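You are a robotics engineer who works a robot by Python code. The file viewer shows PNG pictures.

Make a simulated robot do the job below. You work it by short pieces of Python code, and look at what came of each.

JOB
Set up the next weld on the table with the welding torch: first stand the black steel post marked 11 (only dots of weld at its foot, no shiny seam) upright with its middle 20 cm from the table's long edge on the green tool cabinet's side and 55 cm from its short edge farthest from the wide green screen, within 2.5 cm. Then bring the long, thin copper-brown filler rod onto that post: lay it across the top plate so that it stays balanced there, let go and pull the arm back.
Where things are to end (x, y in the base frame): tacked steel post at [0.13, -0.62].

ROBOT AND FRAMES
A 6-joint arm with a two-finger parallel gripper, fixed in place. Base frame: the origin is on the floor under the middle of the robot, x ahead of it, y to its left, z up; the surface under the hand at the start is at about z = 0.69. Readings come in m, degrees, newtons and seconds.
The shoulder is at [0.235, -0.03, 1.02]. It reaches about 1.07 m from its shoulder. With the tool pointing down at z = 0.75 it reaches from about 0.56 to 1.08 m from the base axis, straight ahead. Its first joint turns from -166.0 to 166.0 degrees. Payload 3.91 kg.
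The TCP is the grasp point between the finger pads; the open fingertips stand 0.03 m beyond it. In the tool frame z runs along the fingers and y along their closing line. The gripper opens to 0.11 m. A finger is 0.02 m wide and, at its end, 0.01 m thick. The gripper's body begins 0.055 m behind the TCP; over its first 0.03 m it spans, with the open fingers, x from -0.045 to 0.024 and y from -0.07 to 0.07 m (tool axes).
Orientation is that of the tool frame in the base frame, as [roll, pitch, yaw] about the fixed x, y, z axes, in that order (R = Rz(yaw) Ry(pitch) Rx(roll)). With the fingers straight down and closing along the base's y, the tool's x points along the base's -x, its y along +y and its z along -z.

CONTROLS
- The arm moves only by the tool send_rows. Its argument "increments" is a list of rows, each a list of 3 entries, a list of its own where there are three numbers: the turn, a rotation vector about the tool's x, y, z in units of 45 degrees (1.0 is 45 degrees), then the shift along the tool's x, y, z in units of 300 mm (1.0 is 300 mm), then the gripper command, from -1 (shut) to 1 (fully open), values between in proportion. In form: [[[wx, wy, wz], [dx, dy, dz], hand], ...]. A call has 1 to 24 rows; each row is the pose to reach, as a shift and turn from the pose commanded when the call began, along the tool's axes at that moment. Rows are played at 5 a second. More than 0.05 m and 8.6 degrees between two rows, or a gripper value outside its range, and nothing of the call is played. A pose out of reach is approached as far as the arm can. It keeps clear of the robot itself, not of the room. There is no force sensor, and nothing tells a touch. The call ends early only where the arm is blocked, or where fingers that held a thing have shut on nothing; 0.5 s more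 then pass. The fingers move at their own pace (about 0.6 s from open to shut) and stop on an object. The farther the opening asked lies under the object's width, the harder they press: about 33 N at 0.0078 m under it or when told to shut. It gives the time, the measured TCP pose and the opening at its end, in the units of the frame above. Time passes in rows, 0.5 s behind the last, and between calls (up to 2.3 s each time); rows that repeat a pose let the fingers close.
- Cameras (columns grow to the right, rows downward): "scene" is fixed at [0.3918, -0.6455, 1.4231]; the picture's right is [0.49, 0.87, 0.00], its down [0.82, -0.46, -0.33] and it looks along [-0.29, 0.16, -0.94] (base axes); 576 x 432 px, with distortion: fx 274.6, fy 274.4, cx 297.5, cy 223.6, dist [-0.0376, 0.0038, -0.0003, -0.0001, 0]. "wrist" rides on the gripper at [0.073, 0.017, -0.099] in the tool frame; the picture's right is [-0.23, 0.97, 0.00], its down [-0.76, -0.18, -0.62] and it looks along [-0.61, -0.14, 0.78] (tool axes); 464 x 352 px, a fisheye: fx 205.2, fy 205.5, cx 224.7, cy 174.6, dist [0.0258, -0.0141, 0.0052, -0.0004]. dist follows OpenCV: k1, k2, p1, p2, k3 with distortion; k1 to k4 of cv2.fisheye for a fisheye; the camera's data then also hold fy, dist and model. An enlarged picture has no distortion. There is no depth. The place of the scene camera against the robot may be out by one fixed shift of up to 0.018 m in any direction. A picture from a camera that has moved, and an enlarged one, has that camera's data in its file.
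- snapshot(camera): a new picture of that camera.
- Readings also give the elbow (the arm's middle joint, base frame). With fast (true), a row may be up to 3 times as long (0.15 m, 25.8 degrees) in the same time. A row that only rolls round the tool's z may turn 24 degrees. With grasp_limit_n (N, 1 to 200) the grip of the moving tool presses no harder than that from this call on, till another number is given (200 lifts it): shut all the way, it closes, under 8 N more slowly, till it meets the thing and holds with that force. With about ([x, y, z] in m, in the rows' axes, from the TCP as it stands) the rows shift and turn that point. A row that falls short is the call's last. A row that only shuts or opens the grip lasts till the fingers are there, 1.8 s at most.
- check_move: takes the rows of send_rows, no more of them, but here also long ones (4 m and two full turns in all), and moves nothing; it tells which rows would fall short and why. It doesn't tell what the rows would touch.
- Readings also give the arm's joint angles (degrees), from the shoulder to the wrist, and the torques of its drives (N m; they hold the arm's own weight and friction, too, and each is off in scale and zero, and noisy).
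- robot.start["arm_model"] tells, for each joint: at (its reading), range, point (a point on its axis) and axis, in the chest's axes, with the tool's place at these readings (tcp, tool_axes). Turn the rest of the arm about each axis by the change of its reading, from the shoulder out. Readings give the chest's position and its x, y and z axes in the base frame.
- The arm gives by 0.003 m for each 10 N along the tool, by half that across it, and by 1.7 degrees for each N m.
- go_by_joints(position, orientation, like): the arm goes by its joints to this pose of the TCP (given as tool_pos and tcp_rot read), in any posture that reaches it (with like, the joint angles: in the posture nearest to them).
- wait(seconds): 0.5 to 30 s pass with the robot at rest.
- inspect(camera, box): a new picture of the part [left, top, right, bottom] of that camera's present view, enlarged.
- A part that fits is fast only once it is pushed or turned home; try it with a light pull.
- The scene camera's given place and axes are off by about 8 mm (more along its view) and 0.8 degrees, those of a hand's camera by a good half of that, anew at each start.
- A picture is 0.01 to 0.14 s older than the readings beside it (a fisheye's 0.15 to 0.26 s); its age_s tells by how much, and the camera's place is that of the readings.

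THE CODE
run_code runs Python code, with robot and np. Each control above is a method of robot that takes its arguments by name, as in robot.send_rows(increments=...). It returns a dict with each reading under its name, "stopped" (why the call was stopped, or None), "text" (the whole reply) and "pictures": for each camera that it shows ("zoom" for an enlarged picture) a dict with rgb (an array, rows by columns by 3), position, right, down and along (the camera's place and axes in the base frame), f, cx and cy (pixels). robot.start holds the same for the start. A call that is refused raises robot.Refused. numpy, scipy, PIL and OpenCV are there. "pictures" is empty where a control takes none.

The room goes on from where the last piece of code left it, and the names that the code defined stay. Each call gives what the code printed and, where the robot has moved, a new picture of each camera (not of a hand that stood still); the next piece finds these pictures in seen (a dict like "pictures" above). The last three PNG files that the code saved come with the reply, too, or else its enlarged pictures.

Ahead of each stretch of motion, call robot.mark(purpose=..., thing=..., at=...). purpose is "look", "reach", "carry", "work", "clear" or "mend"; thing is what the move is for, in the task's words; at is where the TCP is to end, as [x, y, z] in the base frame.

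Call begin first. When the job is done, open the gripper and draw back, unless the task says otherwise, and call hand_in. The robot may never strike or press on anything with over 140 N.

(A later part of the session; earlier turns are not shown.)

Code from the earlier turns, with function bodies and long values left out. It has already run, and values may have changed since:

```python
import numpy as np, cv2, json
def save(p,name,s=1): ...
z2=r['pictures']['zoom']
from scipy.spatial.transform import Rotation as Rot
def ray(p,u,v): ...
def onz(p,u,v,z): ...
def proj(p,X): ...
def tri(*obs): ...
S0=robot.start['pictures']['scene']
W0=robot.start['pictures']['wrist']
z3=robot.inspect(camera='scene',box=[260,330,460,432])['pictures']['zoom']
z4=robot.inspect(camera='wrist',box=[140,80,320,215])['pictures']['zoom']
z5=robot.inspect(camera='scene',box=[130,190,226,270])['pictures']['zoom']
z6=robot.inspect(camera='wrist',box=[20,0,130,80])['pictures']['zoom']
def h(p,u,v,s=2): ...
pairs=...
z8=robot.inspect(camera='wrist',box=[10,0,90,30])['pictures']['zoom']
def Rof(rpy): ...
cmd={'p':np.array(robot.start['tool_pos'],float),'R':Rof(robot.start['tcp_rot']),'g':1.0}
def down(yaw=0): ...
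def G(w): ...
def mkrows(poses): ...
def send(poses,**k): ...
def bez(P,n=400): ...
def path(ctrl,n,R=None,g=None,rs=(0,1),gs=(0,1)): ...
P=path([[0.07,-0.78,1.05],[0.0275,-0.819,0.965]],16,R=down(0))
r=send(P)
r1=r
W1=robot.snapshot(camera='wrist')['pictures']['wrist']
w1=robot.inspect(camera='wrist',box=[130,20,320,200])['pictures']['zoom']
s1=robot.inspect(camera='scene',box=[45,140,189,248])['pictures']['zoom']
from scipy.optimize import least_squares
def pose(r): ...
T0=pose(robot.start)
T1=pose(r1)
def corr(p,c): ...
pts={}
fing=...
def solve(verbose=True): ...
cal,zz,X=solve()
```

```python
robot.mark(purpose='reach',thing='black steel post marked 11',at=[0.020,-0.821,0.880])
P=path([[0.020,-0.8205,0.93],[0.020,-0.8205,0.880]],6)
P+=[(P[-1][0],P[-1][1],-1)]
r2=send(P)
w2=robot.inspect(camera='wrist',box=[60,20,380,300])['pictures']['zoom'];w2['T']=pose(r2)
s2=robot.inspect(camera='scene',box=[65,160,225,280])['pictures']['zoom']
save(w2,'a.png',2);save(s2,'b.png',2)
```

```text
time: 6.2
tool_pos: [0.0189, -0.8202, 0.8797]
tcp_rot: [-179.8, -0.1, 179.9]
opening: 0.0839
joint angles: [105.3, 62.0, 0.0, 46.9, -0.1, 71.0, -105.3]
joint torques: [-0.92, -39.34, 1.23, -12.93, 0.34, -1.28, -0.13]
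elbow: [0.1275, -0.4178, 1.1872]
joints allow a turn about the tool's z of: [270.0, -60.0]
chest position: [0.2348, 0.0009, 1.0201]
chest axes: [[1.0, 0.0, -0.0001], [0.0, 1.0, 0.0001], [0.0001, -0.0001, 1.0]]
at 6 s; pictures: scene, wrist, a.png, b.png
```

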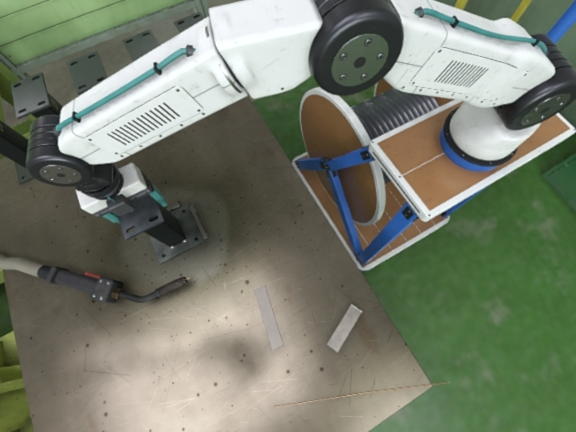

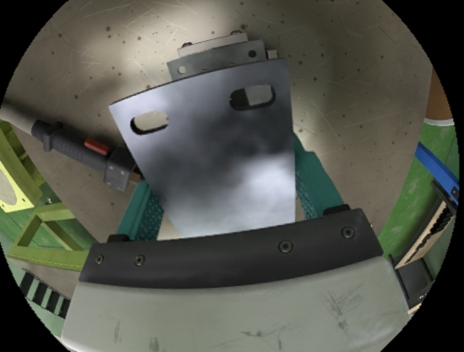

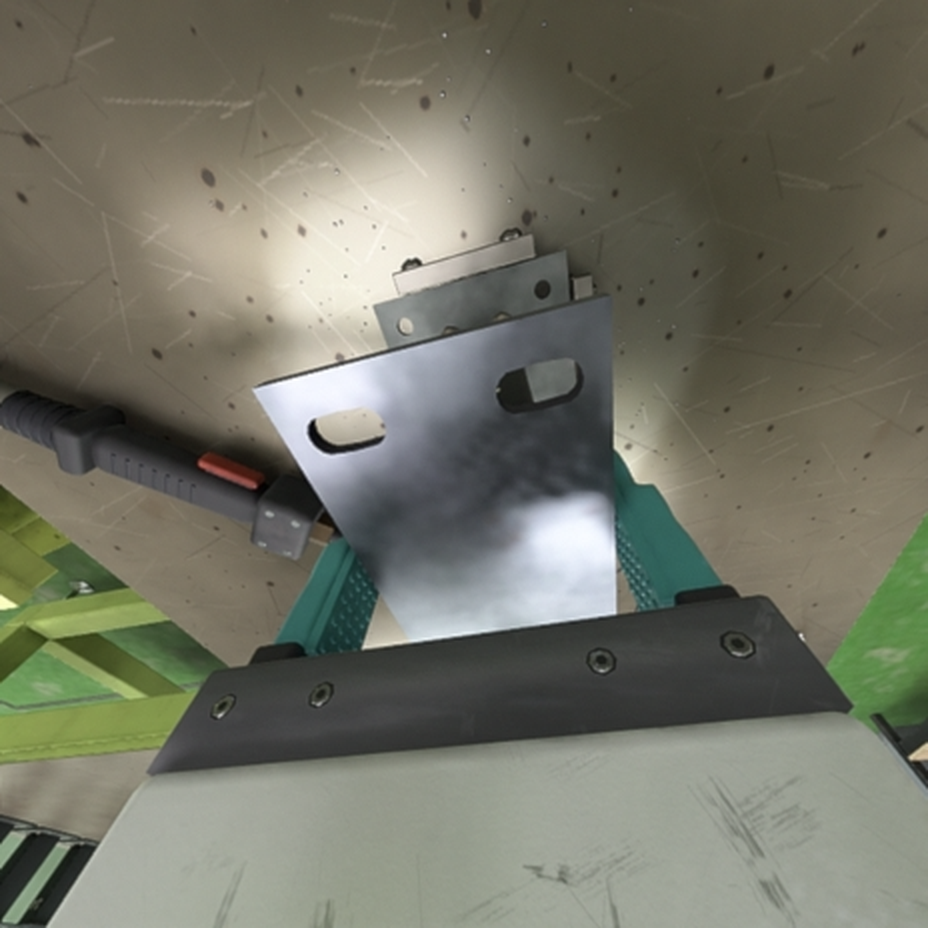

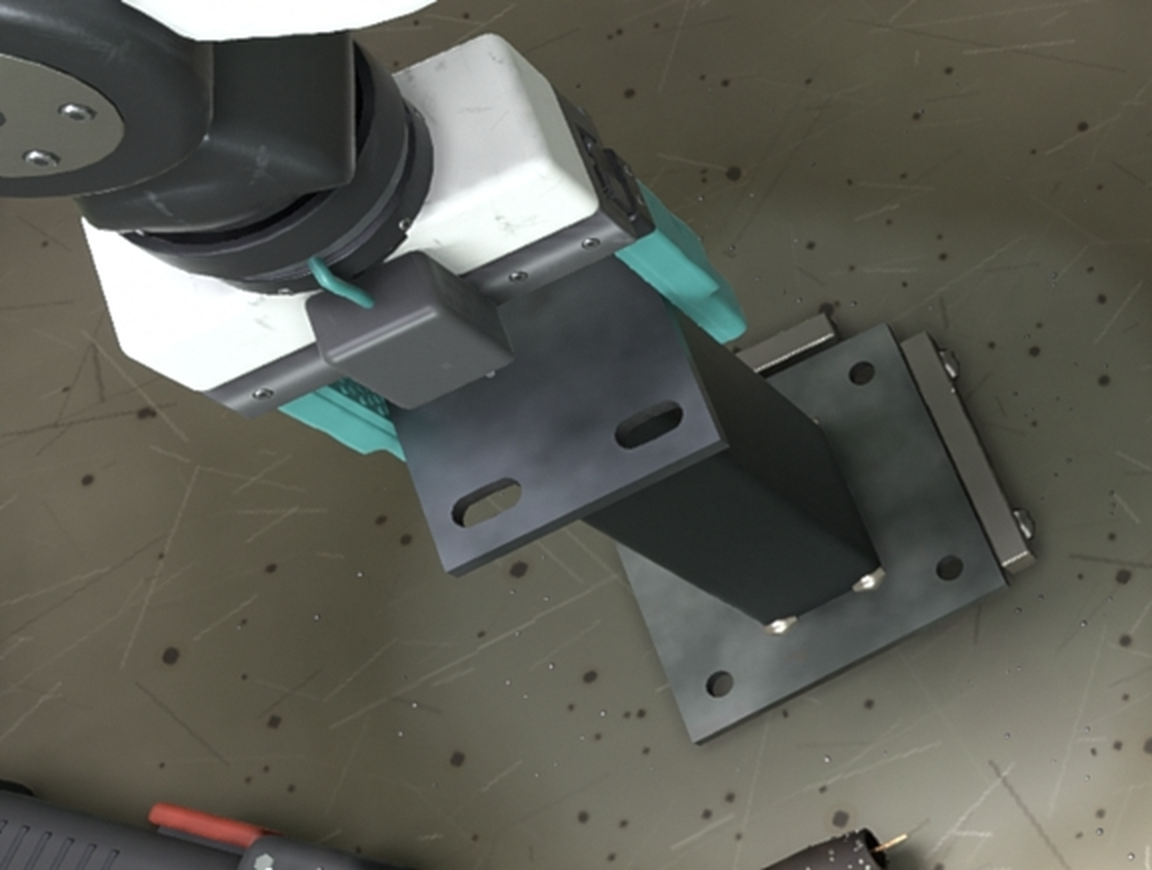

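```python
robot.mark(purpose='carry',thing='black steel post marked 11',at=[0.128,-0.621,0.880])
P=path([[0.022,-0.822,0.90],[0.022,-0.822,0.932]],7)
r3=send(P)
w3=robot.inspect(camera='wrist',box=[60,20,380,300])['pictures']['zoom'];w3['T']=pose(r3)
s3=robot.inspect(camera='scene',box=[65,160,225,280])['pictures']['zoom']
save(w3,'a.png',2);save(s3,'b.png',2)
```

```text
time: 8.7
tool_pos: [0.0224, -0.8218, 0.9323]
tcp_rot: [-179.9, -0.1, 179.9]
opening: 0.0838
joint angles: [105.0, 59.8, 0.0, 44.1, 0.0, 76.1, -105.0]
joint torques: [-1.19, -54.36, 1.09, -23.14, -0.18, 0.13, 0.08]
elbow: [0.1337, -0.4109, 1.1973]
joints allow a turn about the tool's z of: [270.0, -60.0]
chest position: [0.235, -0.0007, 1.0206]
chest axes: [[1.0, 0.0, -0.0001], [0.0, 1.0, 0.0009], [0.0001, -0.0009, 1.0]]
at 9 s; pictures: scene, wrist, a.png, b.png
```

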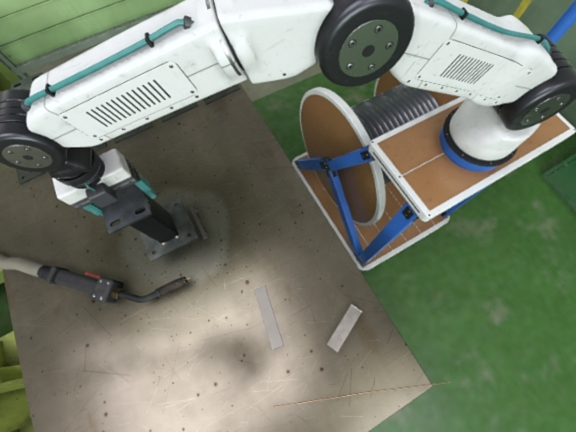

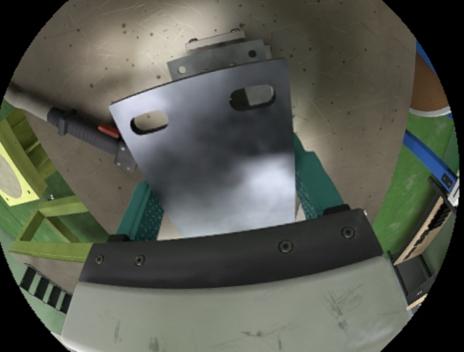

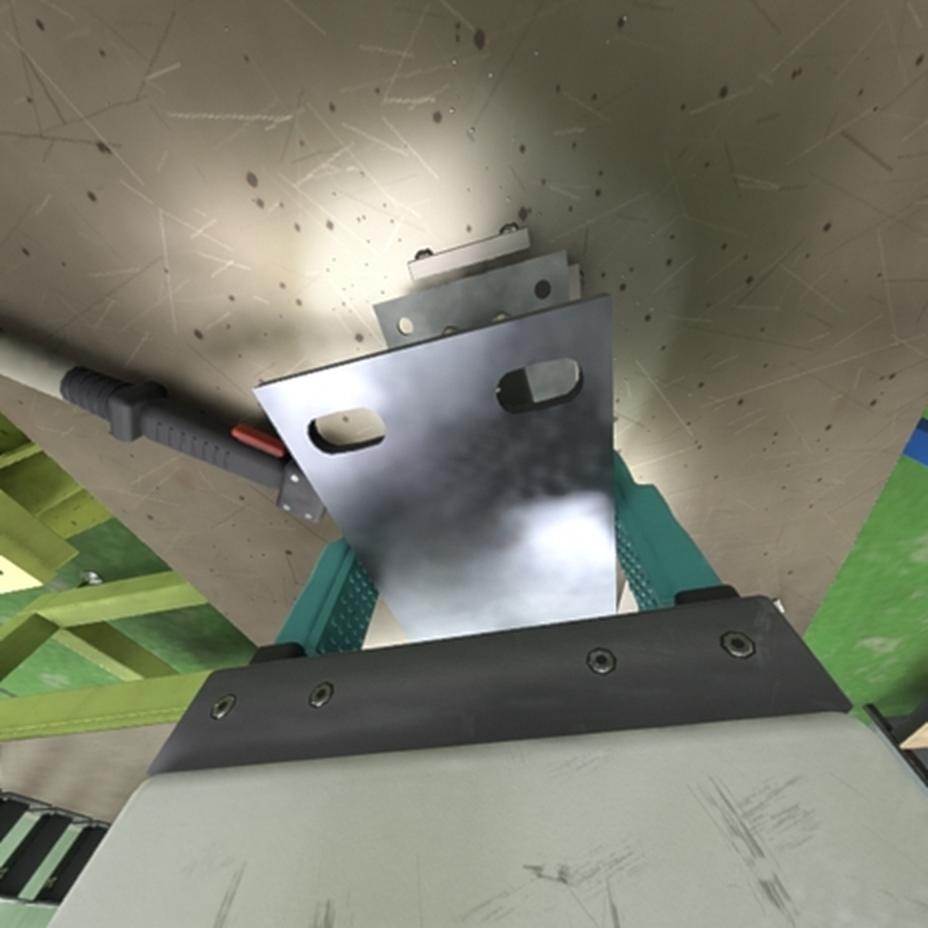

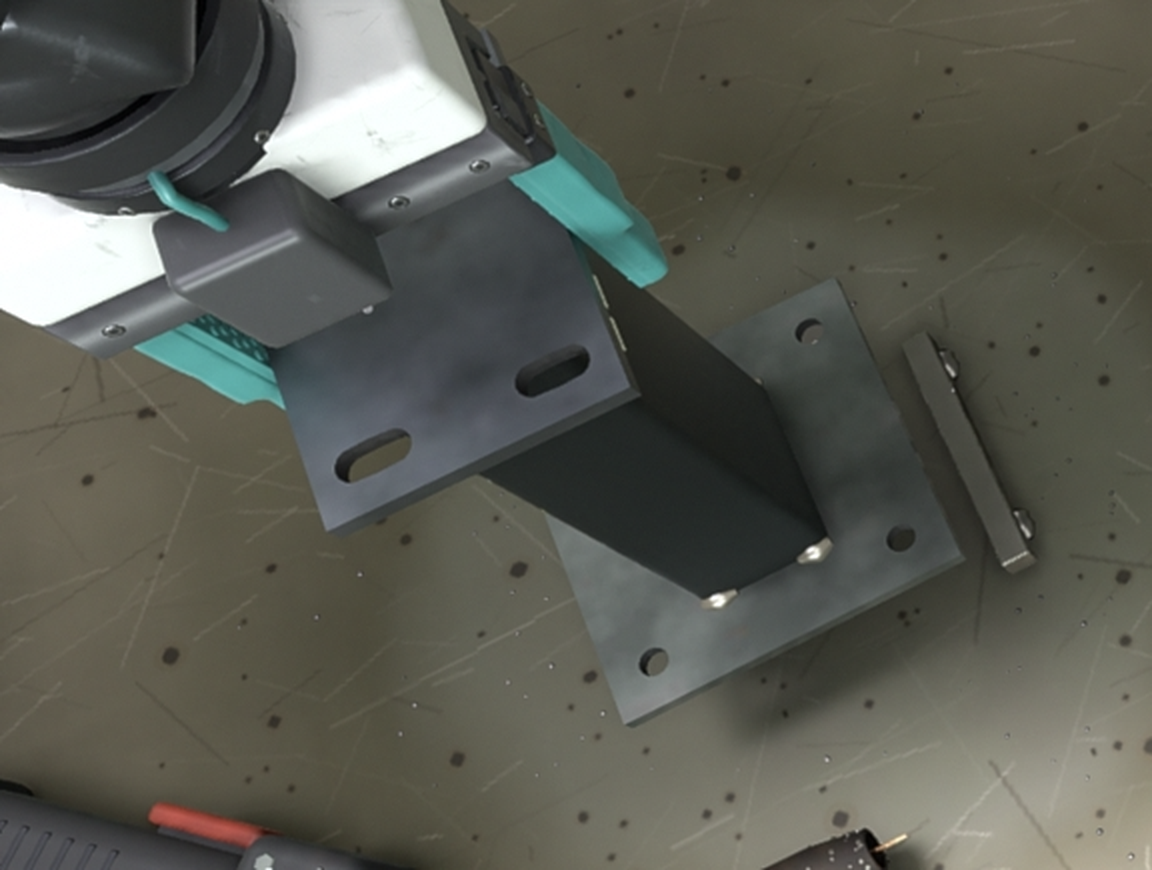

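```python
robot.mark(purpose='carry',thing='black steel post marked 11',at=[0.128,-0.621,0.879])
P=path([[0.08,-0.71,0.945],[0.128,-0.621,0.95],[0.128,-0.621,0.935],[0.128,-0.621,0.879]],16)
for p in P[-6:]: print(p[0])
print(robot.check_move(increments=mkrows(P))['text'])
r4=send(P)
w4=robot.inspect(camera='wrist',box=[60,20,380,300])['pictures']['zoom'];w4['T']=pose(r4)
s4=robot.inspect(camera='scene',box=[170,140,330,260])['pictures']['zoom']
save(w4,'a.png',2);save(s4,'b.png',2)
```

```text
[ 0.1194 -0.637   0.9328]
[ 0.126  -0.6248  0.9182]
[ 0.1277 -0.6215  0.9018]
[ 0.128  -0.621   0.8893]
[ 0.128  -0.621   0.8816]
[ 0.128 -0.621  0.879]
every row is in reach
time: 12.4
tool_pos: [0.1273, -0.6206, 0.8806]
tcp_rot: [-179.9, 0.0, -180.0]
opening: 0.084
joint angles: [100.3, 32.6, 0.0, 102.3, 0.0, 45.1, -100.4]
joint torques: [0.17, -38.58, 1.21, -17.5, -0.07, 0.2, 0.03]
elbow: [0.1877, -0.2906, 1.3589]
joints allow a turn about the tool's z of: [270.0, -70.0]
chest position: [0.2351, -0.0004, 1.0206]
chest axes: [[1.0, 0.0001, -0.0002], [-0.0001, 1.0, 0.0005], [0.0002, -0.0005, 1.0]]
at 12 s; pictures: scene, wrist, a.png, b.png
```

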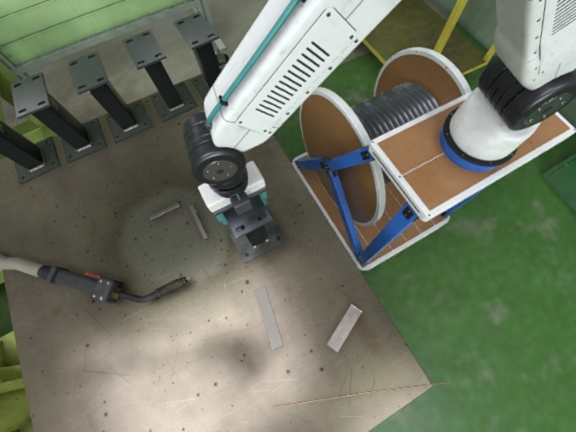

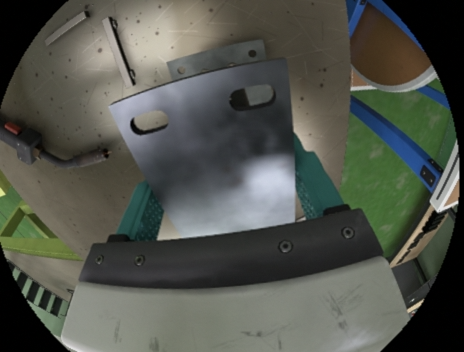

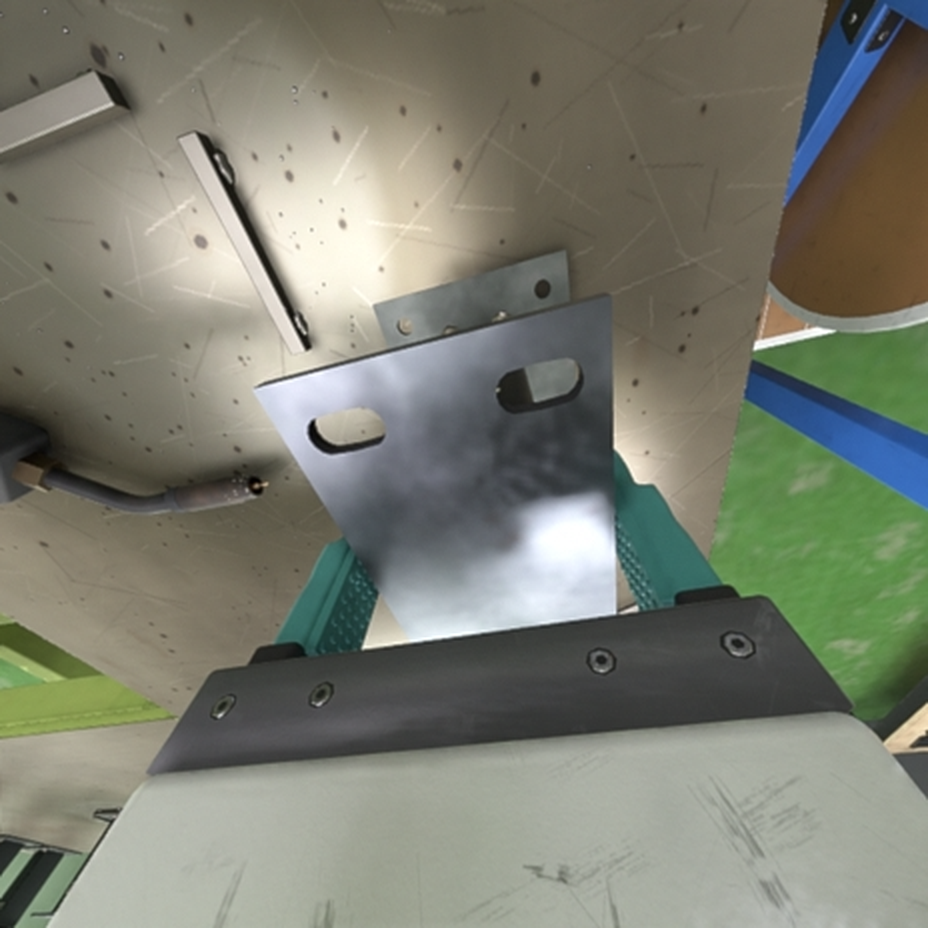

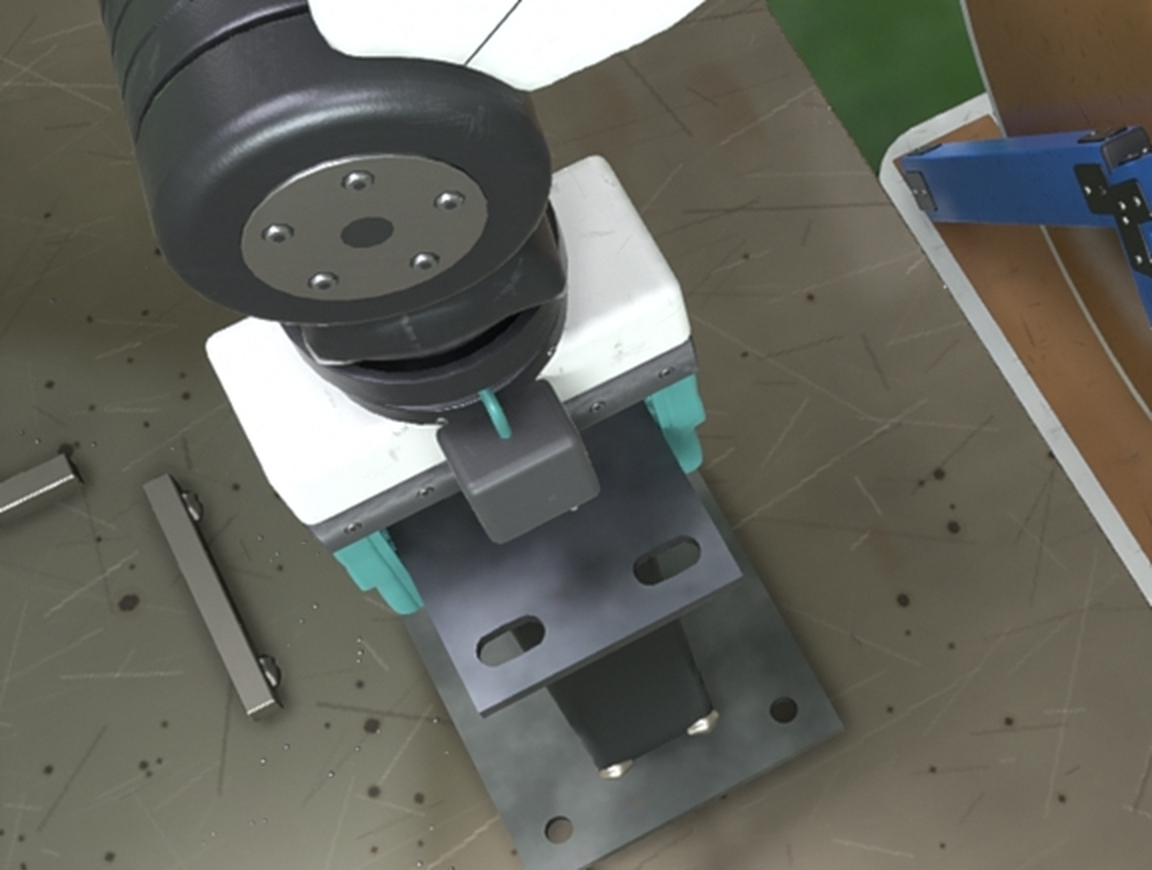

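```python
c4=corr(s4,cal)
print('base holes',onz(*h(c4,558,830),0.693),onz(*h(c4,783,710),0.693),'top',onz(*h(c4,477,712),0.888),onz(*h(c4,740,571),0.888))
def rodpts(p,a,b,z,n=15,hw=5):
    img=p['rgb'].astype(np.float32);a=np.array(a,float);b=np.array(b,float)
    d=(b-a)/np.linalg.norm(b-a);nn=np.array([-d[1],d[0]]);out=[]
    q=corr(p,cal)
    for t in np.linspace(0.02,0.98,n):
        s=np.linspace(-hw*2.5,hw*2.5,101);c=a+(b-a)*t
        prof=0
        for k in np.linspace(-4,4,9):
            xy=(c+k*d+s[:,None]*nn).astype(np.float32)
            prof=prof+cv2.remap(img,xy[None,:,0],xy[None,:,1],cv2.INTER_LINEAR)[0]/9
        dev=np.linalg.norm(prof-np.median(prof,0),axis=1);m=np.where(dev>0.4*dev.max())[0]
        u=c+nn*(s[m[0]]+s[m[-1]])/2
        out.append(onz(q,*u,z))
    return np.array(out)
for p,a,b in [(z3,(79,572),(1087,439)),(z4,(125,505),(750,592))]:
    q=corr(p,cal);A=onz(*h(q,*a),0.689);B=onz(*h(q,*b),0.689)
    d=(B-A)/np.linalg.norm(B-A);nn=np.array([-d[1],d[0],0])
    print(A,B,np.linalg.norm(B-A),(A+B)/2,np.degrees(np.arctan2(d[1],d[0])))
    R_=rodpts(p,h(p,*a)[1:],h(p,*b)[1:],0.689)
    print(np.round((R_-A)@nn*1000,1))
z9=robot.inspect(camera='scene',box=[312,358,408,430])['pictures']['zoom'];save(z9,'a.png',2)
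```

```text
base holes [ 0.1758 -0.6695  0.693 ] [ 0.1754 -0.5731  0.693 ] top [ 0.1922 -0.6638  0.888 ] [ 0.1906 -0.5793  0.888 ]
[ 0.5283 -0.7716  0.689 ] [ 0.6894 -0.3823  0.689 ] 0.4212734978028923 [ 0.6088 -0.5769  0.689 ] 67.50842930040862
[0.6 1.2 1.3 1.7 2.3 2.9 3.5 4.1 3.7 3.8 3.3 2.8 2.2 0.9 0.4]
[ 0.5293 -0.7716  0.689 ] [ 0.6888 -0.3831  0.689 ] 0.4199909718366086 [ 0.609  -0.5773  0.689 ] 67.67420602260346
[ 1.   0.6  2.1  2.5  2.   3.5  3.7 11.   5.2  4.4  3.6 11.  -8.4  1.
  0.2]
at 12 s; pictures: a.png
```

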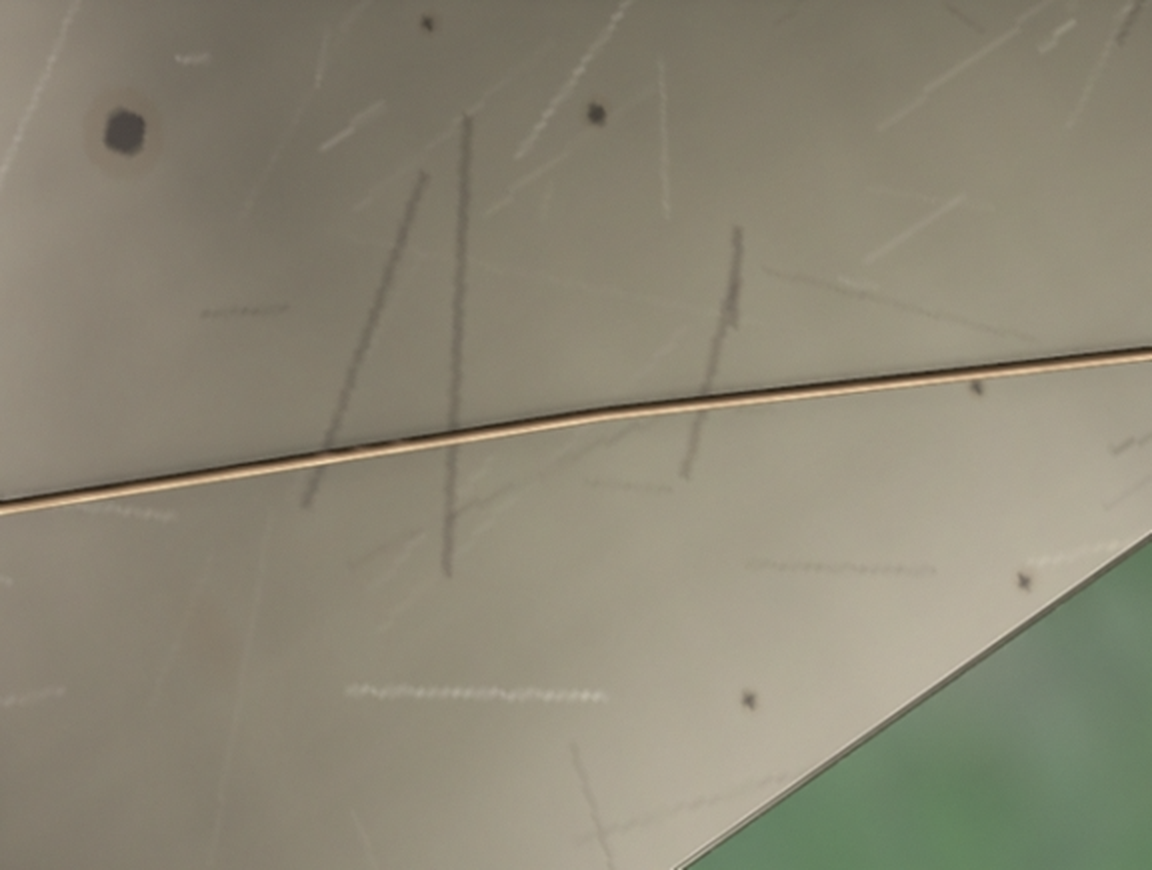

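```python
robot.mark(purpose='clear',thing='black steel post marked 11',at=[0.14,-0.621,0.95])
cmd['g']=1.0
P=[(cmd['p'].copy(),cmd['R'],1.0)]+path([[0.128,-0.621,0.93],[0.14,-0.621,0.95]],4)
r=send(P)
robot.mark(purpose='reach',thing='copper-brown filler rod',at=[0.605,-0.5755,0.718])
P=path([[0.28,-0.61,0.99],[0.605,-0.5755,0.93],[0.605,-0.5755,0.752]],20,R=down(67.5),g=G(0.03),gs=(0.3,0.8))
ck=robot.check_move(increments=mkrows(P))['text'];print(ck)
if 'every row' in ck:
    r5=send(P);T5=pose(r5)
    w5=robot.inspect(camera='wrist',box=[140,60,320,220])['pictures']['zoom'];w5['T']=T5
    s5=robot.inspect(camera='scene',box=[290,330,426,432])['pictures']['zoom']
    s5b=robot.inspect(camera='scene',box=[190,180,310,270])['pictures']['zoom']
    save(w5,'a.png',2);save(s5,'b.png',2);save(s5b,'c.png',2)
```

```text
time: 15.0
tool_pos: [0.1393, -0.622, 0.9505]
tcp_rot: [-179.9, 0.0, -180.0]
opening: 0.1096
joint angles: [99.2, 27.0, 0.0, 100.4, 0.1, 52.6, -99.4]
joint torques: [-0.55, -26.51, 0.87, -12.31, -0.07, 0.21, 0.04]
elbow: [0.2004, -0.2614, 1.3832]
joints allow a turn about the tool's z of: [270.0, -70.0]
chest position: [0.2357, -0.0007, 1.0192]
chest axes: [[1.0, 0.0, -0.0001], [0.0, 1.0, 0.0001], [0.0001, -0.0001, 1.0]]
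every row is in reach
time: 19.4
tool_pos: [0.6041, -0.5754, 0.7516]
tcp_rot: [-180.0, 0.3, -112.5]
opening: 0.0297
joint angles: [56.0, 50.0, 0.0, 91.0, 0.3, 39.2, -123.8]
joint torques: [-1.13, -32.4, 1.06, -10.72, -0.09, -0.02, 0.02]
elbow: [0.4329, -0.3226, 1.2666]
joints allow a turn about the tool's z of: [290.0, -50.0]
chest position: [0.2357, -0.0008, 1.0192]
chest axes: [[1.0, 0.0, -0.0001], [0.0, 1.0, 0.0001], [0.0001, -0.0001, 1.0]]
at 19 s; pictures: scene, wrist, a.png, b.png, c.png
```

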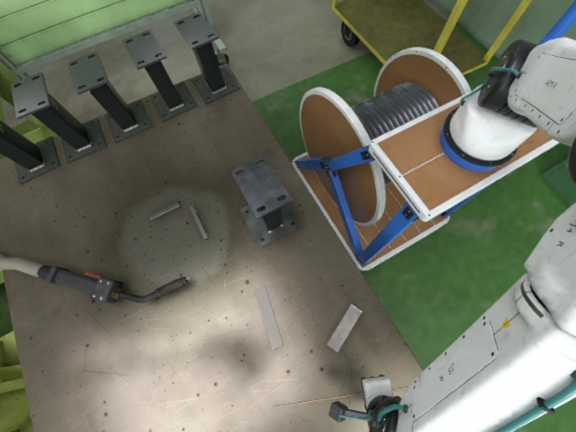

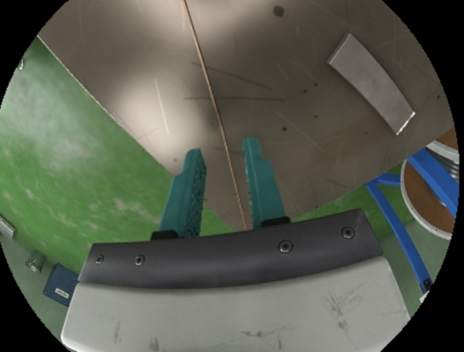

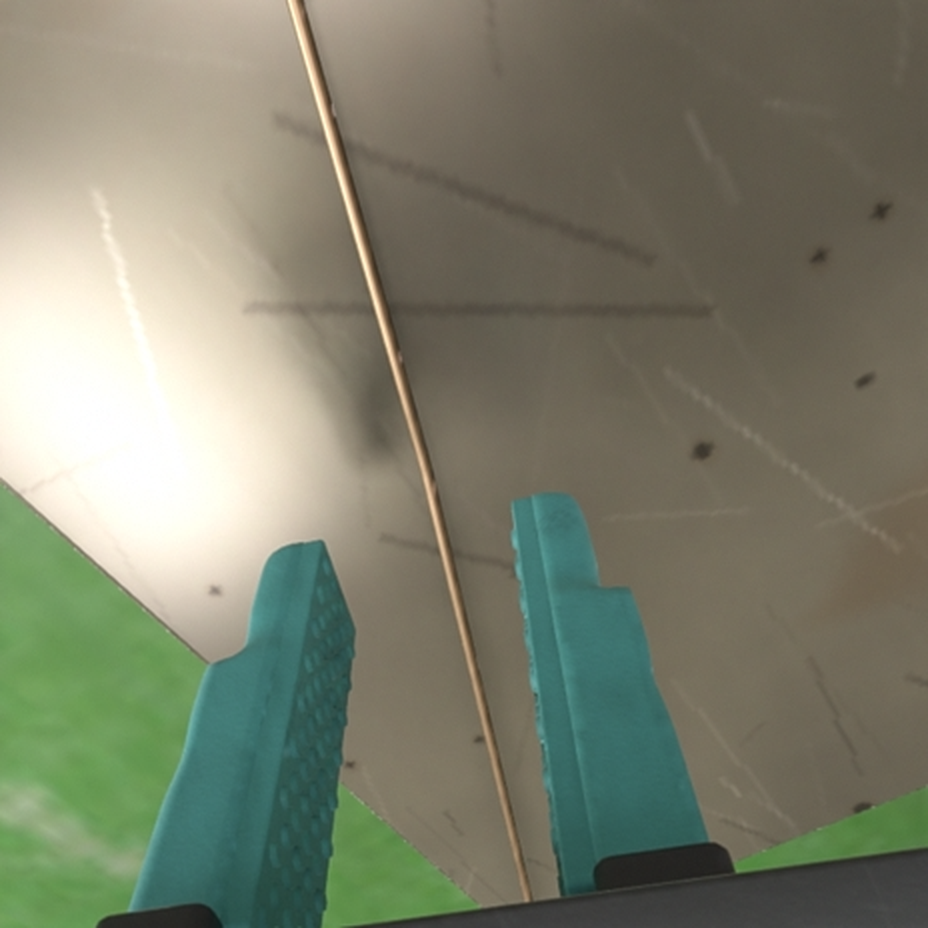

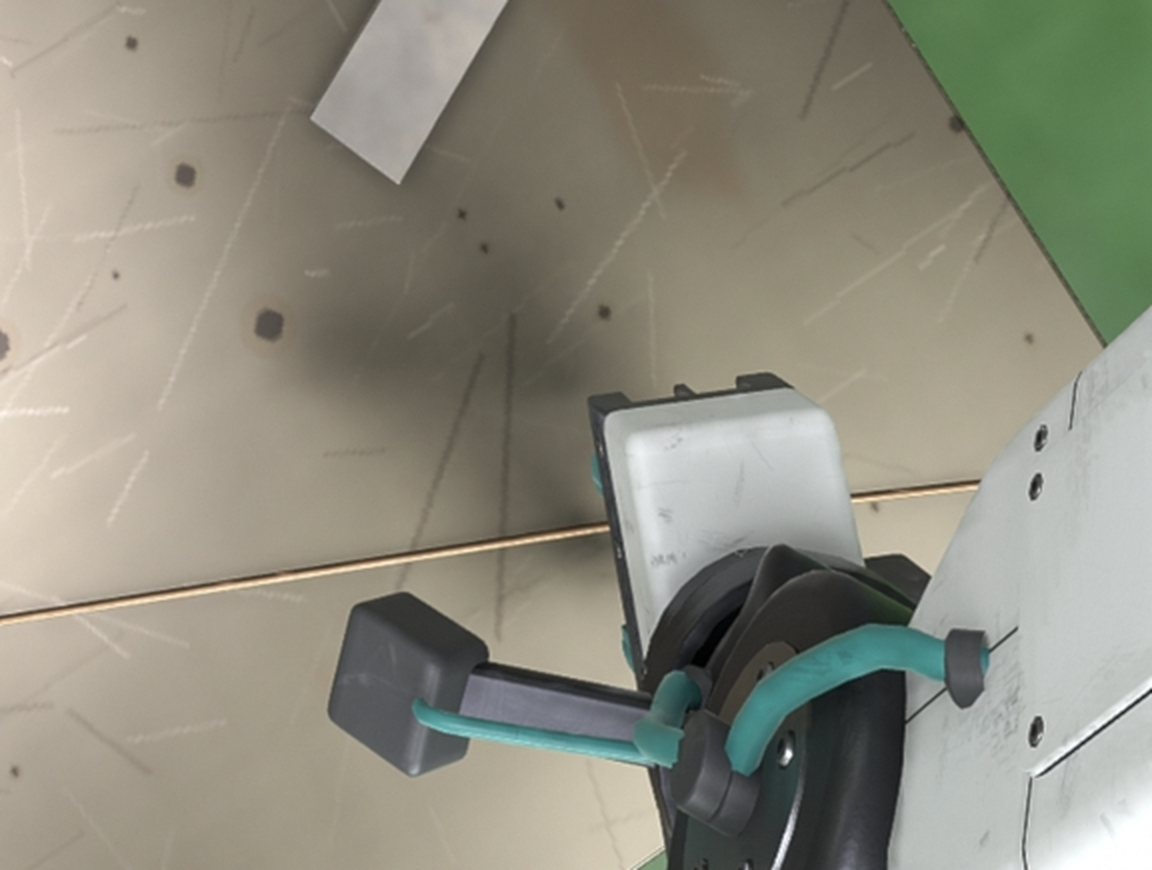

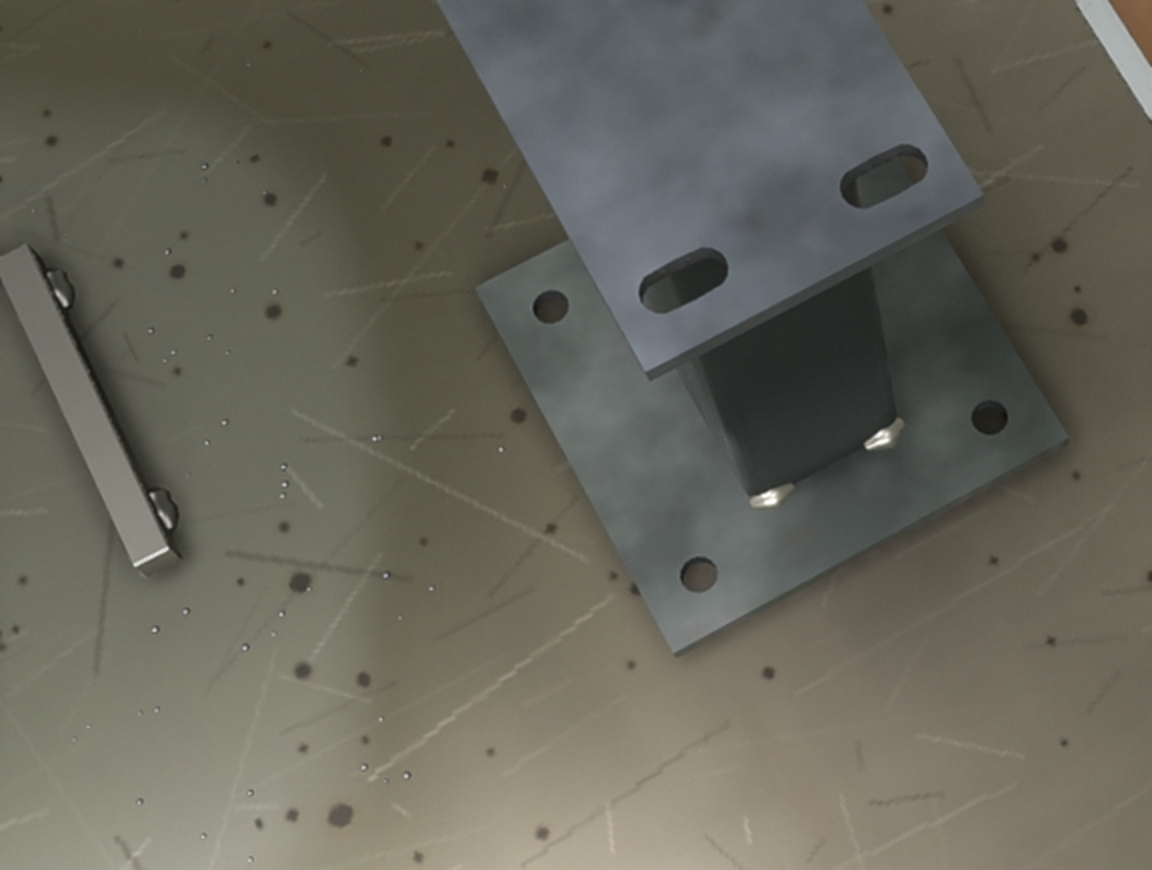

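```python
pts['t4'][1].append(h(w5,702,451));pts['t7'][1].append(h(w5,215,591));pts['t6'][1].append(h(w5,862,807))
pts['v0']=('table',[h(s5,462,214),h(w5,881,211),h(z4,428,424)])
pts['v1']=('table',[h(s5,484,247),h(w5,820,256),h(z4,434,439)])
pts['v2']=('table',[h(s5,560,204),h(w5,865,380),h(z4,476,432)])
pts['v3']=('table',[h(z9,1024,581),h(w5,350,765),h(z4,549,604)])
pts['v4']=('table',[h(z9,978,386),h(w5,479,740)])
pts['u0'][1].extend([h(w2,527,217),h(w3,523,214),h(w4,97,55)])
pts['u1'][1].extend([h(w4,336,135)])
pts['u4'][1].extend([h(s5b,300,582)])
pts['p_mm'][1].append(h(w2,253,389));pts['p_mp'][1].append(h(w2,610,295));pts['b_mp'][1].append(h(w2,566,251))
fing+= [(h(w5,323,540),T5,(1,-1),0.01485),(h(w5,356,632),T5,(-1,-1),0.01485),(h(w5,512,501),T5,(1,1),0.01485)]
cal,zz,X=solve()
print('corner',X['t9'])
q=corr(w5,cal)
for a in [(296,0),(352,200),(428,470),(478,690),(527,900)]:
    Pw=onz(*h(q,*a),zz[0]+.0012);print(Pw,T5[1].inv().apply(Pw-T5[0]))
for p,a,b in [(z3,(79,572),(1087,439)),(z4,(125,505),(750,592))]:
    q=corr(p,cal);A=onz(*h(q,*a),zz[0]+.0012);B=onz(*h(q,*b),zz[0]+.0012);print(A,B,(A+B)/2,np.linalg.norm(A-B),T5[1].inv().apply((A+B)/2-T5[0]))
q=corr(s5b,cal);print('post',(onz(*h(q,550,306),zz[0]+.006)+onz(*h(q,989,417),zz[0]+.006))/2)
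```

```text
cal [ 0.0017  0.0188 -0.0066 -0.0051  0.0129  0.0018  0.0034  0.0019  0.0019
  0.0043  0.0083 -0.0018] 
zt,ztop,zf,xf [0.6883 0.8888 0.0288 0.0094] [0.002  0.002  0.0019 0.0002] rms 7.360195922153591 66.79778241038555
corner [ 0.673  -0.4263  0.6883]
[ 0.5758 -0.6474  0.6895] [ 0.0777 -0.0014  0.0617]
[ 0.5855 -0.6225  0.6895] [ 0.0509 -0.0009  0.0618]
[ 0.6033 -0.5768  0.6895] [0.0019 0.0002 0.0621]
[ 0.6265 -0.5243  0.6895] [-0.0554 -0.0012  0.0624]
[ 0.6593 -0.4495  0.6895] [-0.1371 -0.0028  0.0628]
[ 0.527  -0.7724  0.6895] [ 0.687  -0.3848  0.6895] [ 0.607  -0.5786  0.6895] 0.41925889460317534 [ 0.0022 -0.0039  0.0621]
[ 0.5287 -0.7727  0.6895] [ 0.687  -0.3849  0.6895] [ 0.6078 -0.5788  0.6895] 0.4188845897406755 [ 0.002  -0.0048  0.0621]
post [ 0.1088 -0.5673  0.6943]
at 19 s; pictures: none, as the robot has not moved
```

```python
S5=robot.snapshot(camera='scene')['pictures']['scene']
s6=robot.inspect(camera='scene',box=[170,140,330,260])['pictures']['zoom']
save(s6,'a.png',2)
save((0.5*S5['rgb']+0.5*S0['rgb']).astype(np.uint8),'b.png',2)
for n,(k,obs) in pts.items():
    e=[np.round(proj(corr(p,cal),X[n])[0]-[u,v],1) for p,u,v in obs]
    if np.abs(e).max()>3: print(n,e)
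```

```text
t6 [array([-27.9, -70.1]), array([  6.5, -38.9]), array([-2.5, -0.1])]
u1 [array([ 1. , -1.3]), array([ 0.8, -0.4]), array([ 0.3, -0.3]), array([-23.9,  19.4])]
p_mm [array([-0.1,  2.4]), array([-0.6,  3.3]), array([ 0.1, -0.4])]
at 19 s; pictures: a.png, b.png
```

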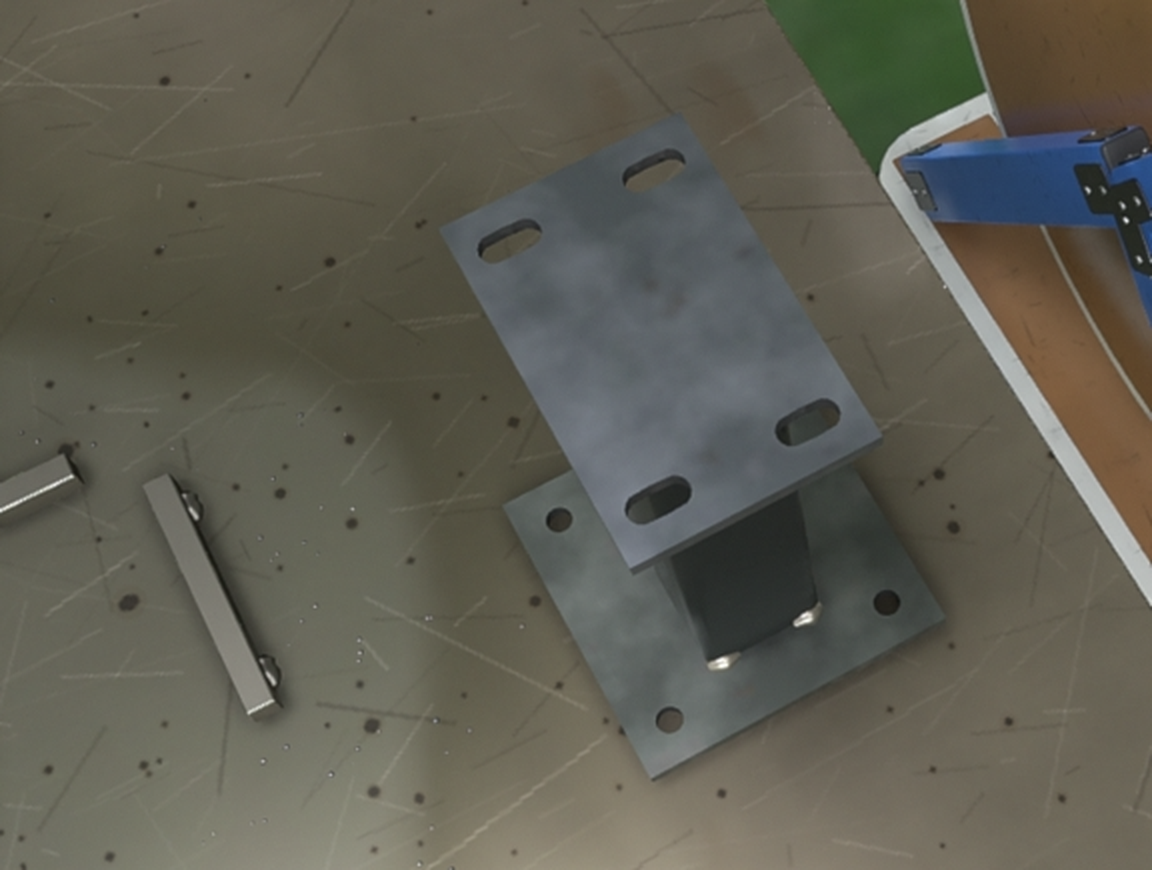

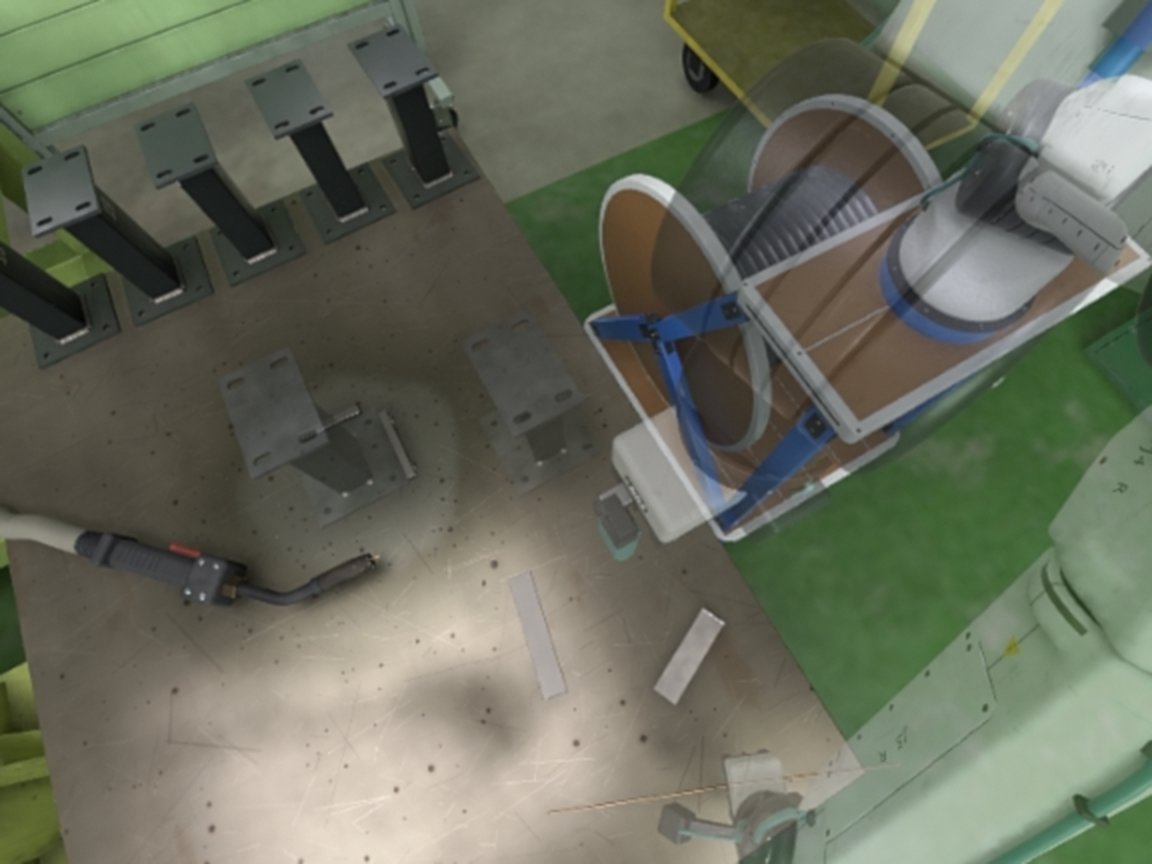

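```python
pts['t6'][1].pop();pts['u1'][1].pop()
cal,zz,X=solve()
q=corr(s6,cal);C=np.array([onz(*h(q,*a),zz[1]) for a in [(439,228),(678,112),(881,437),(631,568)]]);print(C,C.mean(0))
d=(C[2]-C[1]+C[3]-C[0]);print('yaw',np.degrees(np.arctan2(d[1],d[0])))
H=[onz(*h(q,*a),zz[0]+.006) for a in [(559,520),(669,720),(887,602)]];print(H,(H[0]+H[2])/2)
c4=corr(s4,cal)
H4=[onz(*h(c4,558,830),zz[0]+.006),onz(*h(c4,783,710),zz[0]+.006)];print(H4,'shift',H[1]-H4[0],H[2]-H4[1],C[3]-onz(*h(c4,477,712),zz[1]))
print('corner',X['t9'],'edge',onz(*h(q,768,0),zz[0]),onz(*h(q,880,176),zz[0]))
```

```text
cal [ 0.0016  0.0189 -0.0063 -0.0054  0.0125  0.0015  0.0035  0.002   0.0019
  0.0051  0.0076 -0.0016] 
zt,ztop,zf,xf [0.6883 0.8889 0.0288 0.0094] [0.002  0.002  0.0019 0.0002] rms 0.6950520525915077 3.7899151697405915
[[ 0.0451 -0.6092  0.8889]
 [ 0.0441 -0.5262  0.8889]
 [ 0.1739 -0.5242  0.8889]
 [ 0.1749 -0.6071  0.8889]] [ 0.1095 -0.5667  0.8889]
yaw 0.9072181617440697
[array([ 0.0619, -0.6159,  0.6943]), array([ 0.1577, -0.6148,  0.6943]), array([ 0.1564, -0.5185,  0.6943])] [ 0.1092 -0.5672  0.6943]
[array([ 0.1759, -0.6707,  0.6943]), array([ 0.1756, -0.5746,  0.6943])] shift [-0.0182  0.0559  0.    ] [-0.0192  0.0562  0.    ] [-0.0177  0.0571  0.    ]
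corner [ 0.6734 -0.4265  0.6883] edge [-0.1209 -0.427   0.6883] [-0.0173 -0.4269  0.6883]
at 19 s; pictures: none, as the robot has not moved
```

```python
robot.mark(purpose='mend',thing='black steel post marked 11',at=[0.1095,-0.566,0.880])
P=path([[0.57,-0.575,0.93],[0.16,-0.566,1.04],[0.1095,-0.566,0.95]],20,R=down(0.7),g=1.0,gs=(0.2,0.7),rs=(0.05,0.95))
ck=robot.check_move(increments=mkrows(P))['text'];print(ck)
if 'every row' in ck:
    r6=send(P);T6=pose(r6)
    w6=robot.inspect(camera='wrist',box=[130,20,320,200])['pictures']['zoom'];w6['T']=T6
    im=cv2.resize(w6['rgb'],None,fx=2,fy=2,interpolation=cv2.INTER_CUBIC)
    for u,v in proj(corr(w6,cal),C): cv2.circle(im,(int(2*u+.5),int(2*v+.5)),5,(255,0,0),1)
    save(im,'a.png')
```

```text
every row is in reach
time: 23.7
tool_pos: [0.1082, -0.5658, 0.9492]
tcp_rot: [180.0, -0.2, -179.0]
opening: 0.1099
joint angles: [103.3, 21.7, 0.0, 108.9, -0.2, 49.3, -104.2]
joint torques: [-1.2, -24.09, 1.47, -11.45, -0.2, 0.03, 0.01]
elbow: [0.1882, -0.2223, 1.4064]
joints allow a turn about the tool's z of: [270.0, -60.0]
chest position: [0.2357, -0.0007, 1.0192]
chest axes: [[1.0, 0.0, -0.0001], [0.0, 1.0, 0.0001], [0.0001, -0.0001, 1.0]]
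at 24 s; pictures: scene, wrist, a.png
```

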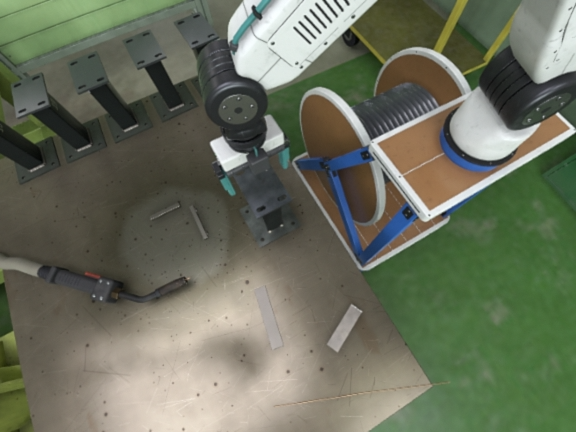

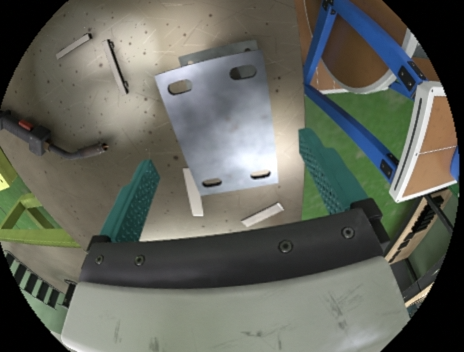

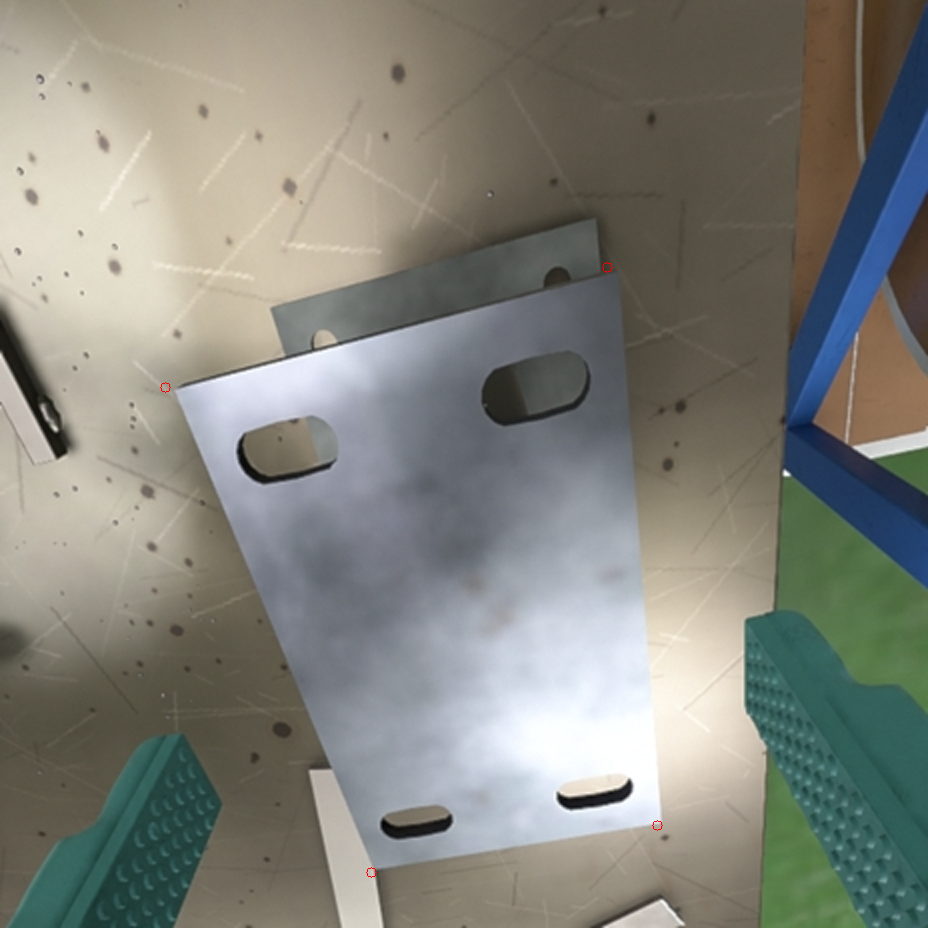

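```python
robot.mark(purpose='mend',thing='black steel post marked 11',at=[0.1105,-0.5645,0.880])
P=path([[0.1105,-0.5645,0.92],[0.1105,-0.5645,0.880]],5)
P+=[(P[-1][0],P[-1][1],-1)]
r7=send(P)
if 0.080<r7['opening']<0.087 and not r7['stopped']:
    robot.mark(purpose='mend',thing='black steel post marked 11',at=[0.128,-0.622,0.879])
    P=path([[0.1105,-0.5645,0.915],[0.128,-0.622,0.915],[0.128,-0.622,0.90],[0.128,-0.622,0.8788]],12,R=down(0),rs=(0.2,0.8))
    r8=send(P)
    s8=robot.inspect(camera='scene',box=[170,150,330,270])['pictures']['zoom'];save(s8,'a.png',2)
    w8=robot.inspect(camera='wrist',box=[60,20,380,300])['pictures']['zoom'];w8['T']=pose(r8);save(w8,'b.png',2)
```

```text
time: 26.0
tool_pos: [0.1079, -0.566, 0.8795]
tcp_rot: [180.0, -0.2, -179.0]
opening: 0.0842
joint angles: [103.3, 27.6, 0.0, 111.3, -0.3, 41.1, -104.0]
joint torques: [-1.57, -24.19, 1.02, -9.3, 0.17, 0.49, 0.05]
elbow: [0.1768, -0.2597, 1.3839]
joints allow a turn about the tool's z of: [270.0, -60.0]
chest position: [0.2356, -0.0008, 1.0192]
chest axes: [[1.0, -0.0001, 0.0], [0.0001, 1.0, 0.0002], [0.0, -0.0002, 1.0]]
time: 28.7
tool_pos: [0.1275, -0.6243, 0.88]
tcp_rot: [179.9, 0.0, 180.0]
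opening: 0.0842
joint angles: [100.3, 32.9, 0.0, 101.9, 0.0, 45.3, -100.2]
joint torques: [-0.94, -37.37, 1.51, -17.6, 0.07, 0.39, 0.03]
elbow: [0.1881, -0.2941, 1.3581]
joints allow a turn about the tool's z of: [270.0, -70.0]
chest position: [0.2357, -0.0011, 1.0192]
chest axes: [[1.0, 0.0, -0.0001], [0.0, 1.0, 0.0005], [0.0001, -0.0005, 1.0]]
at 29 s; pictures: scene, wrist, a.png, b.png
```

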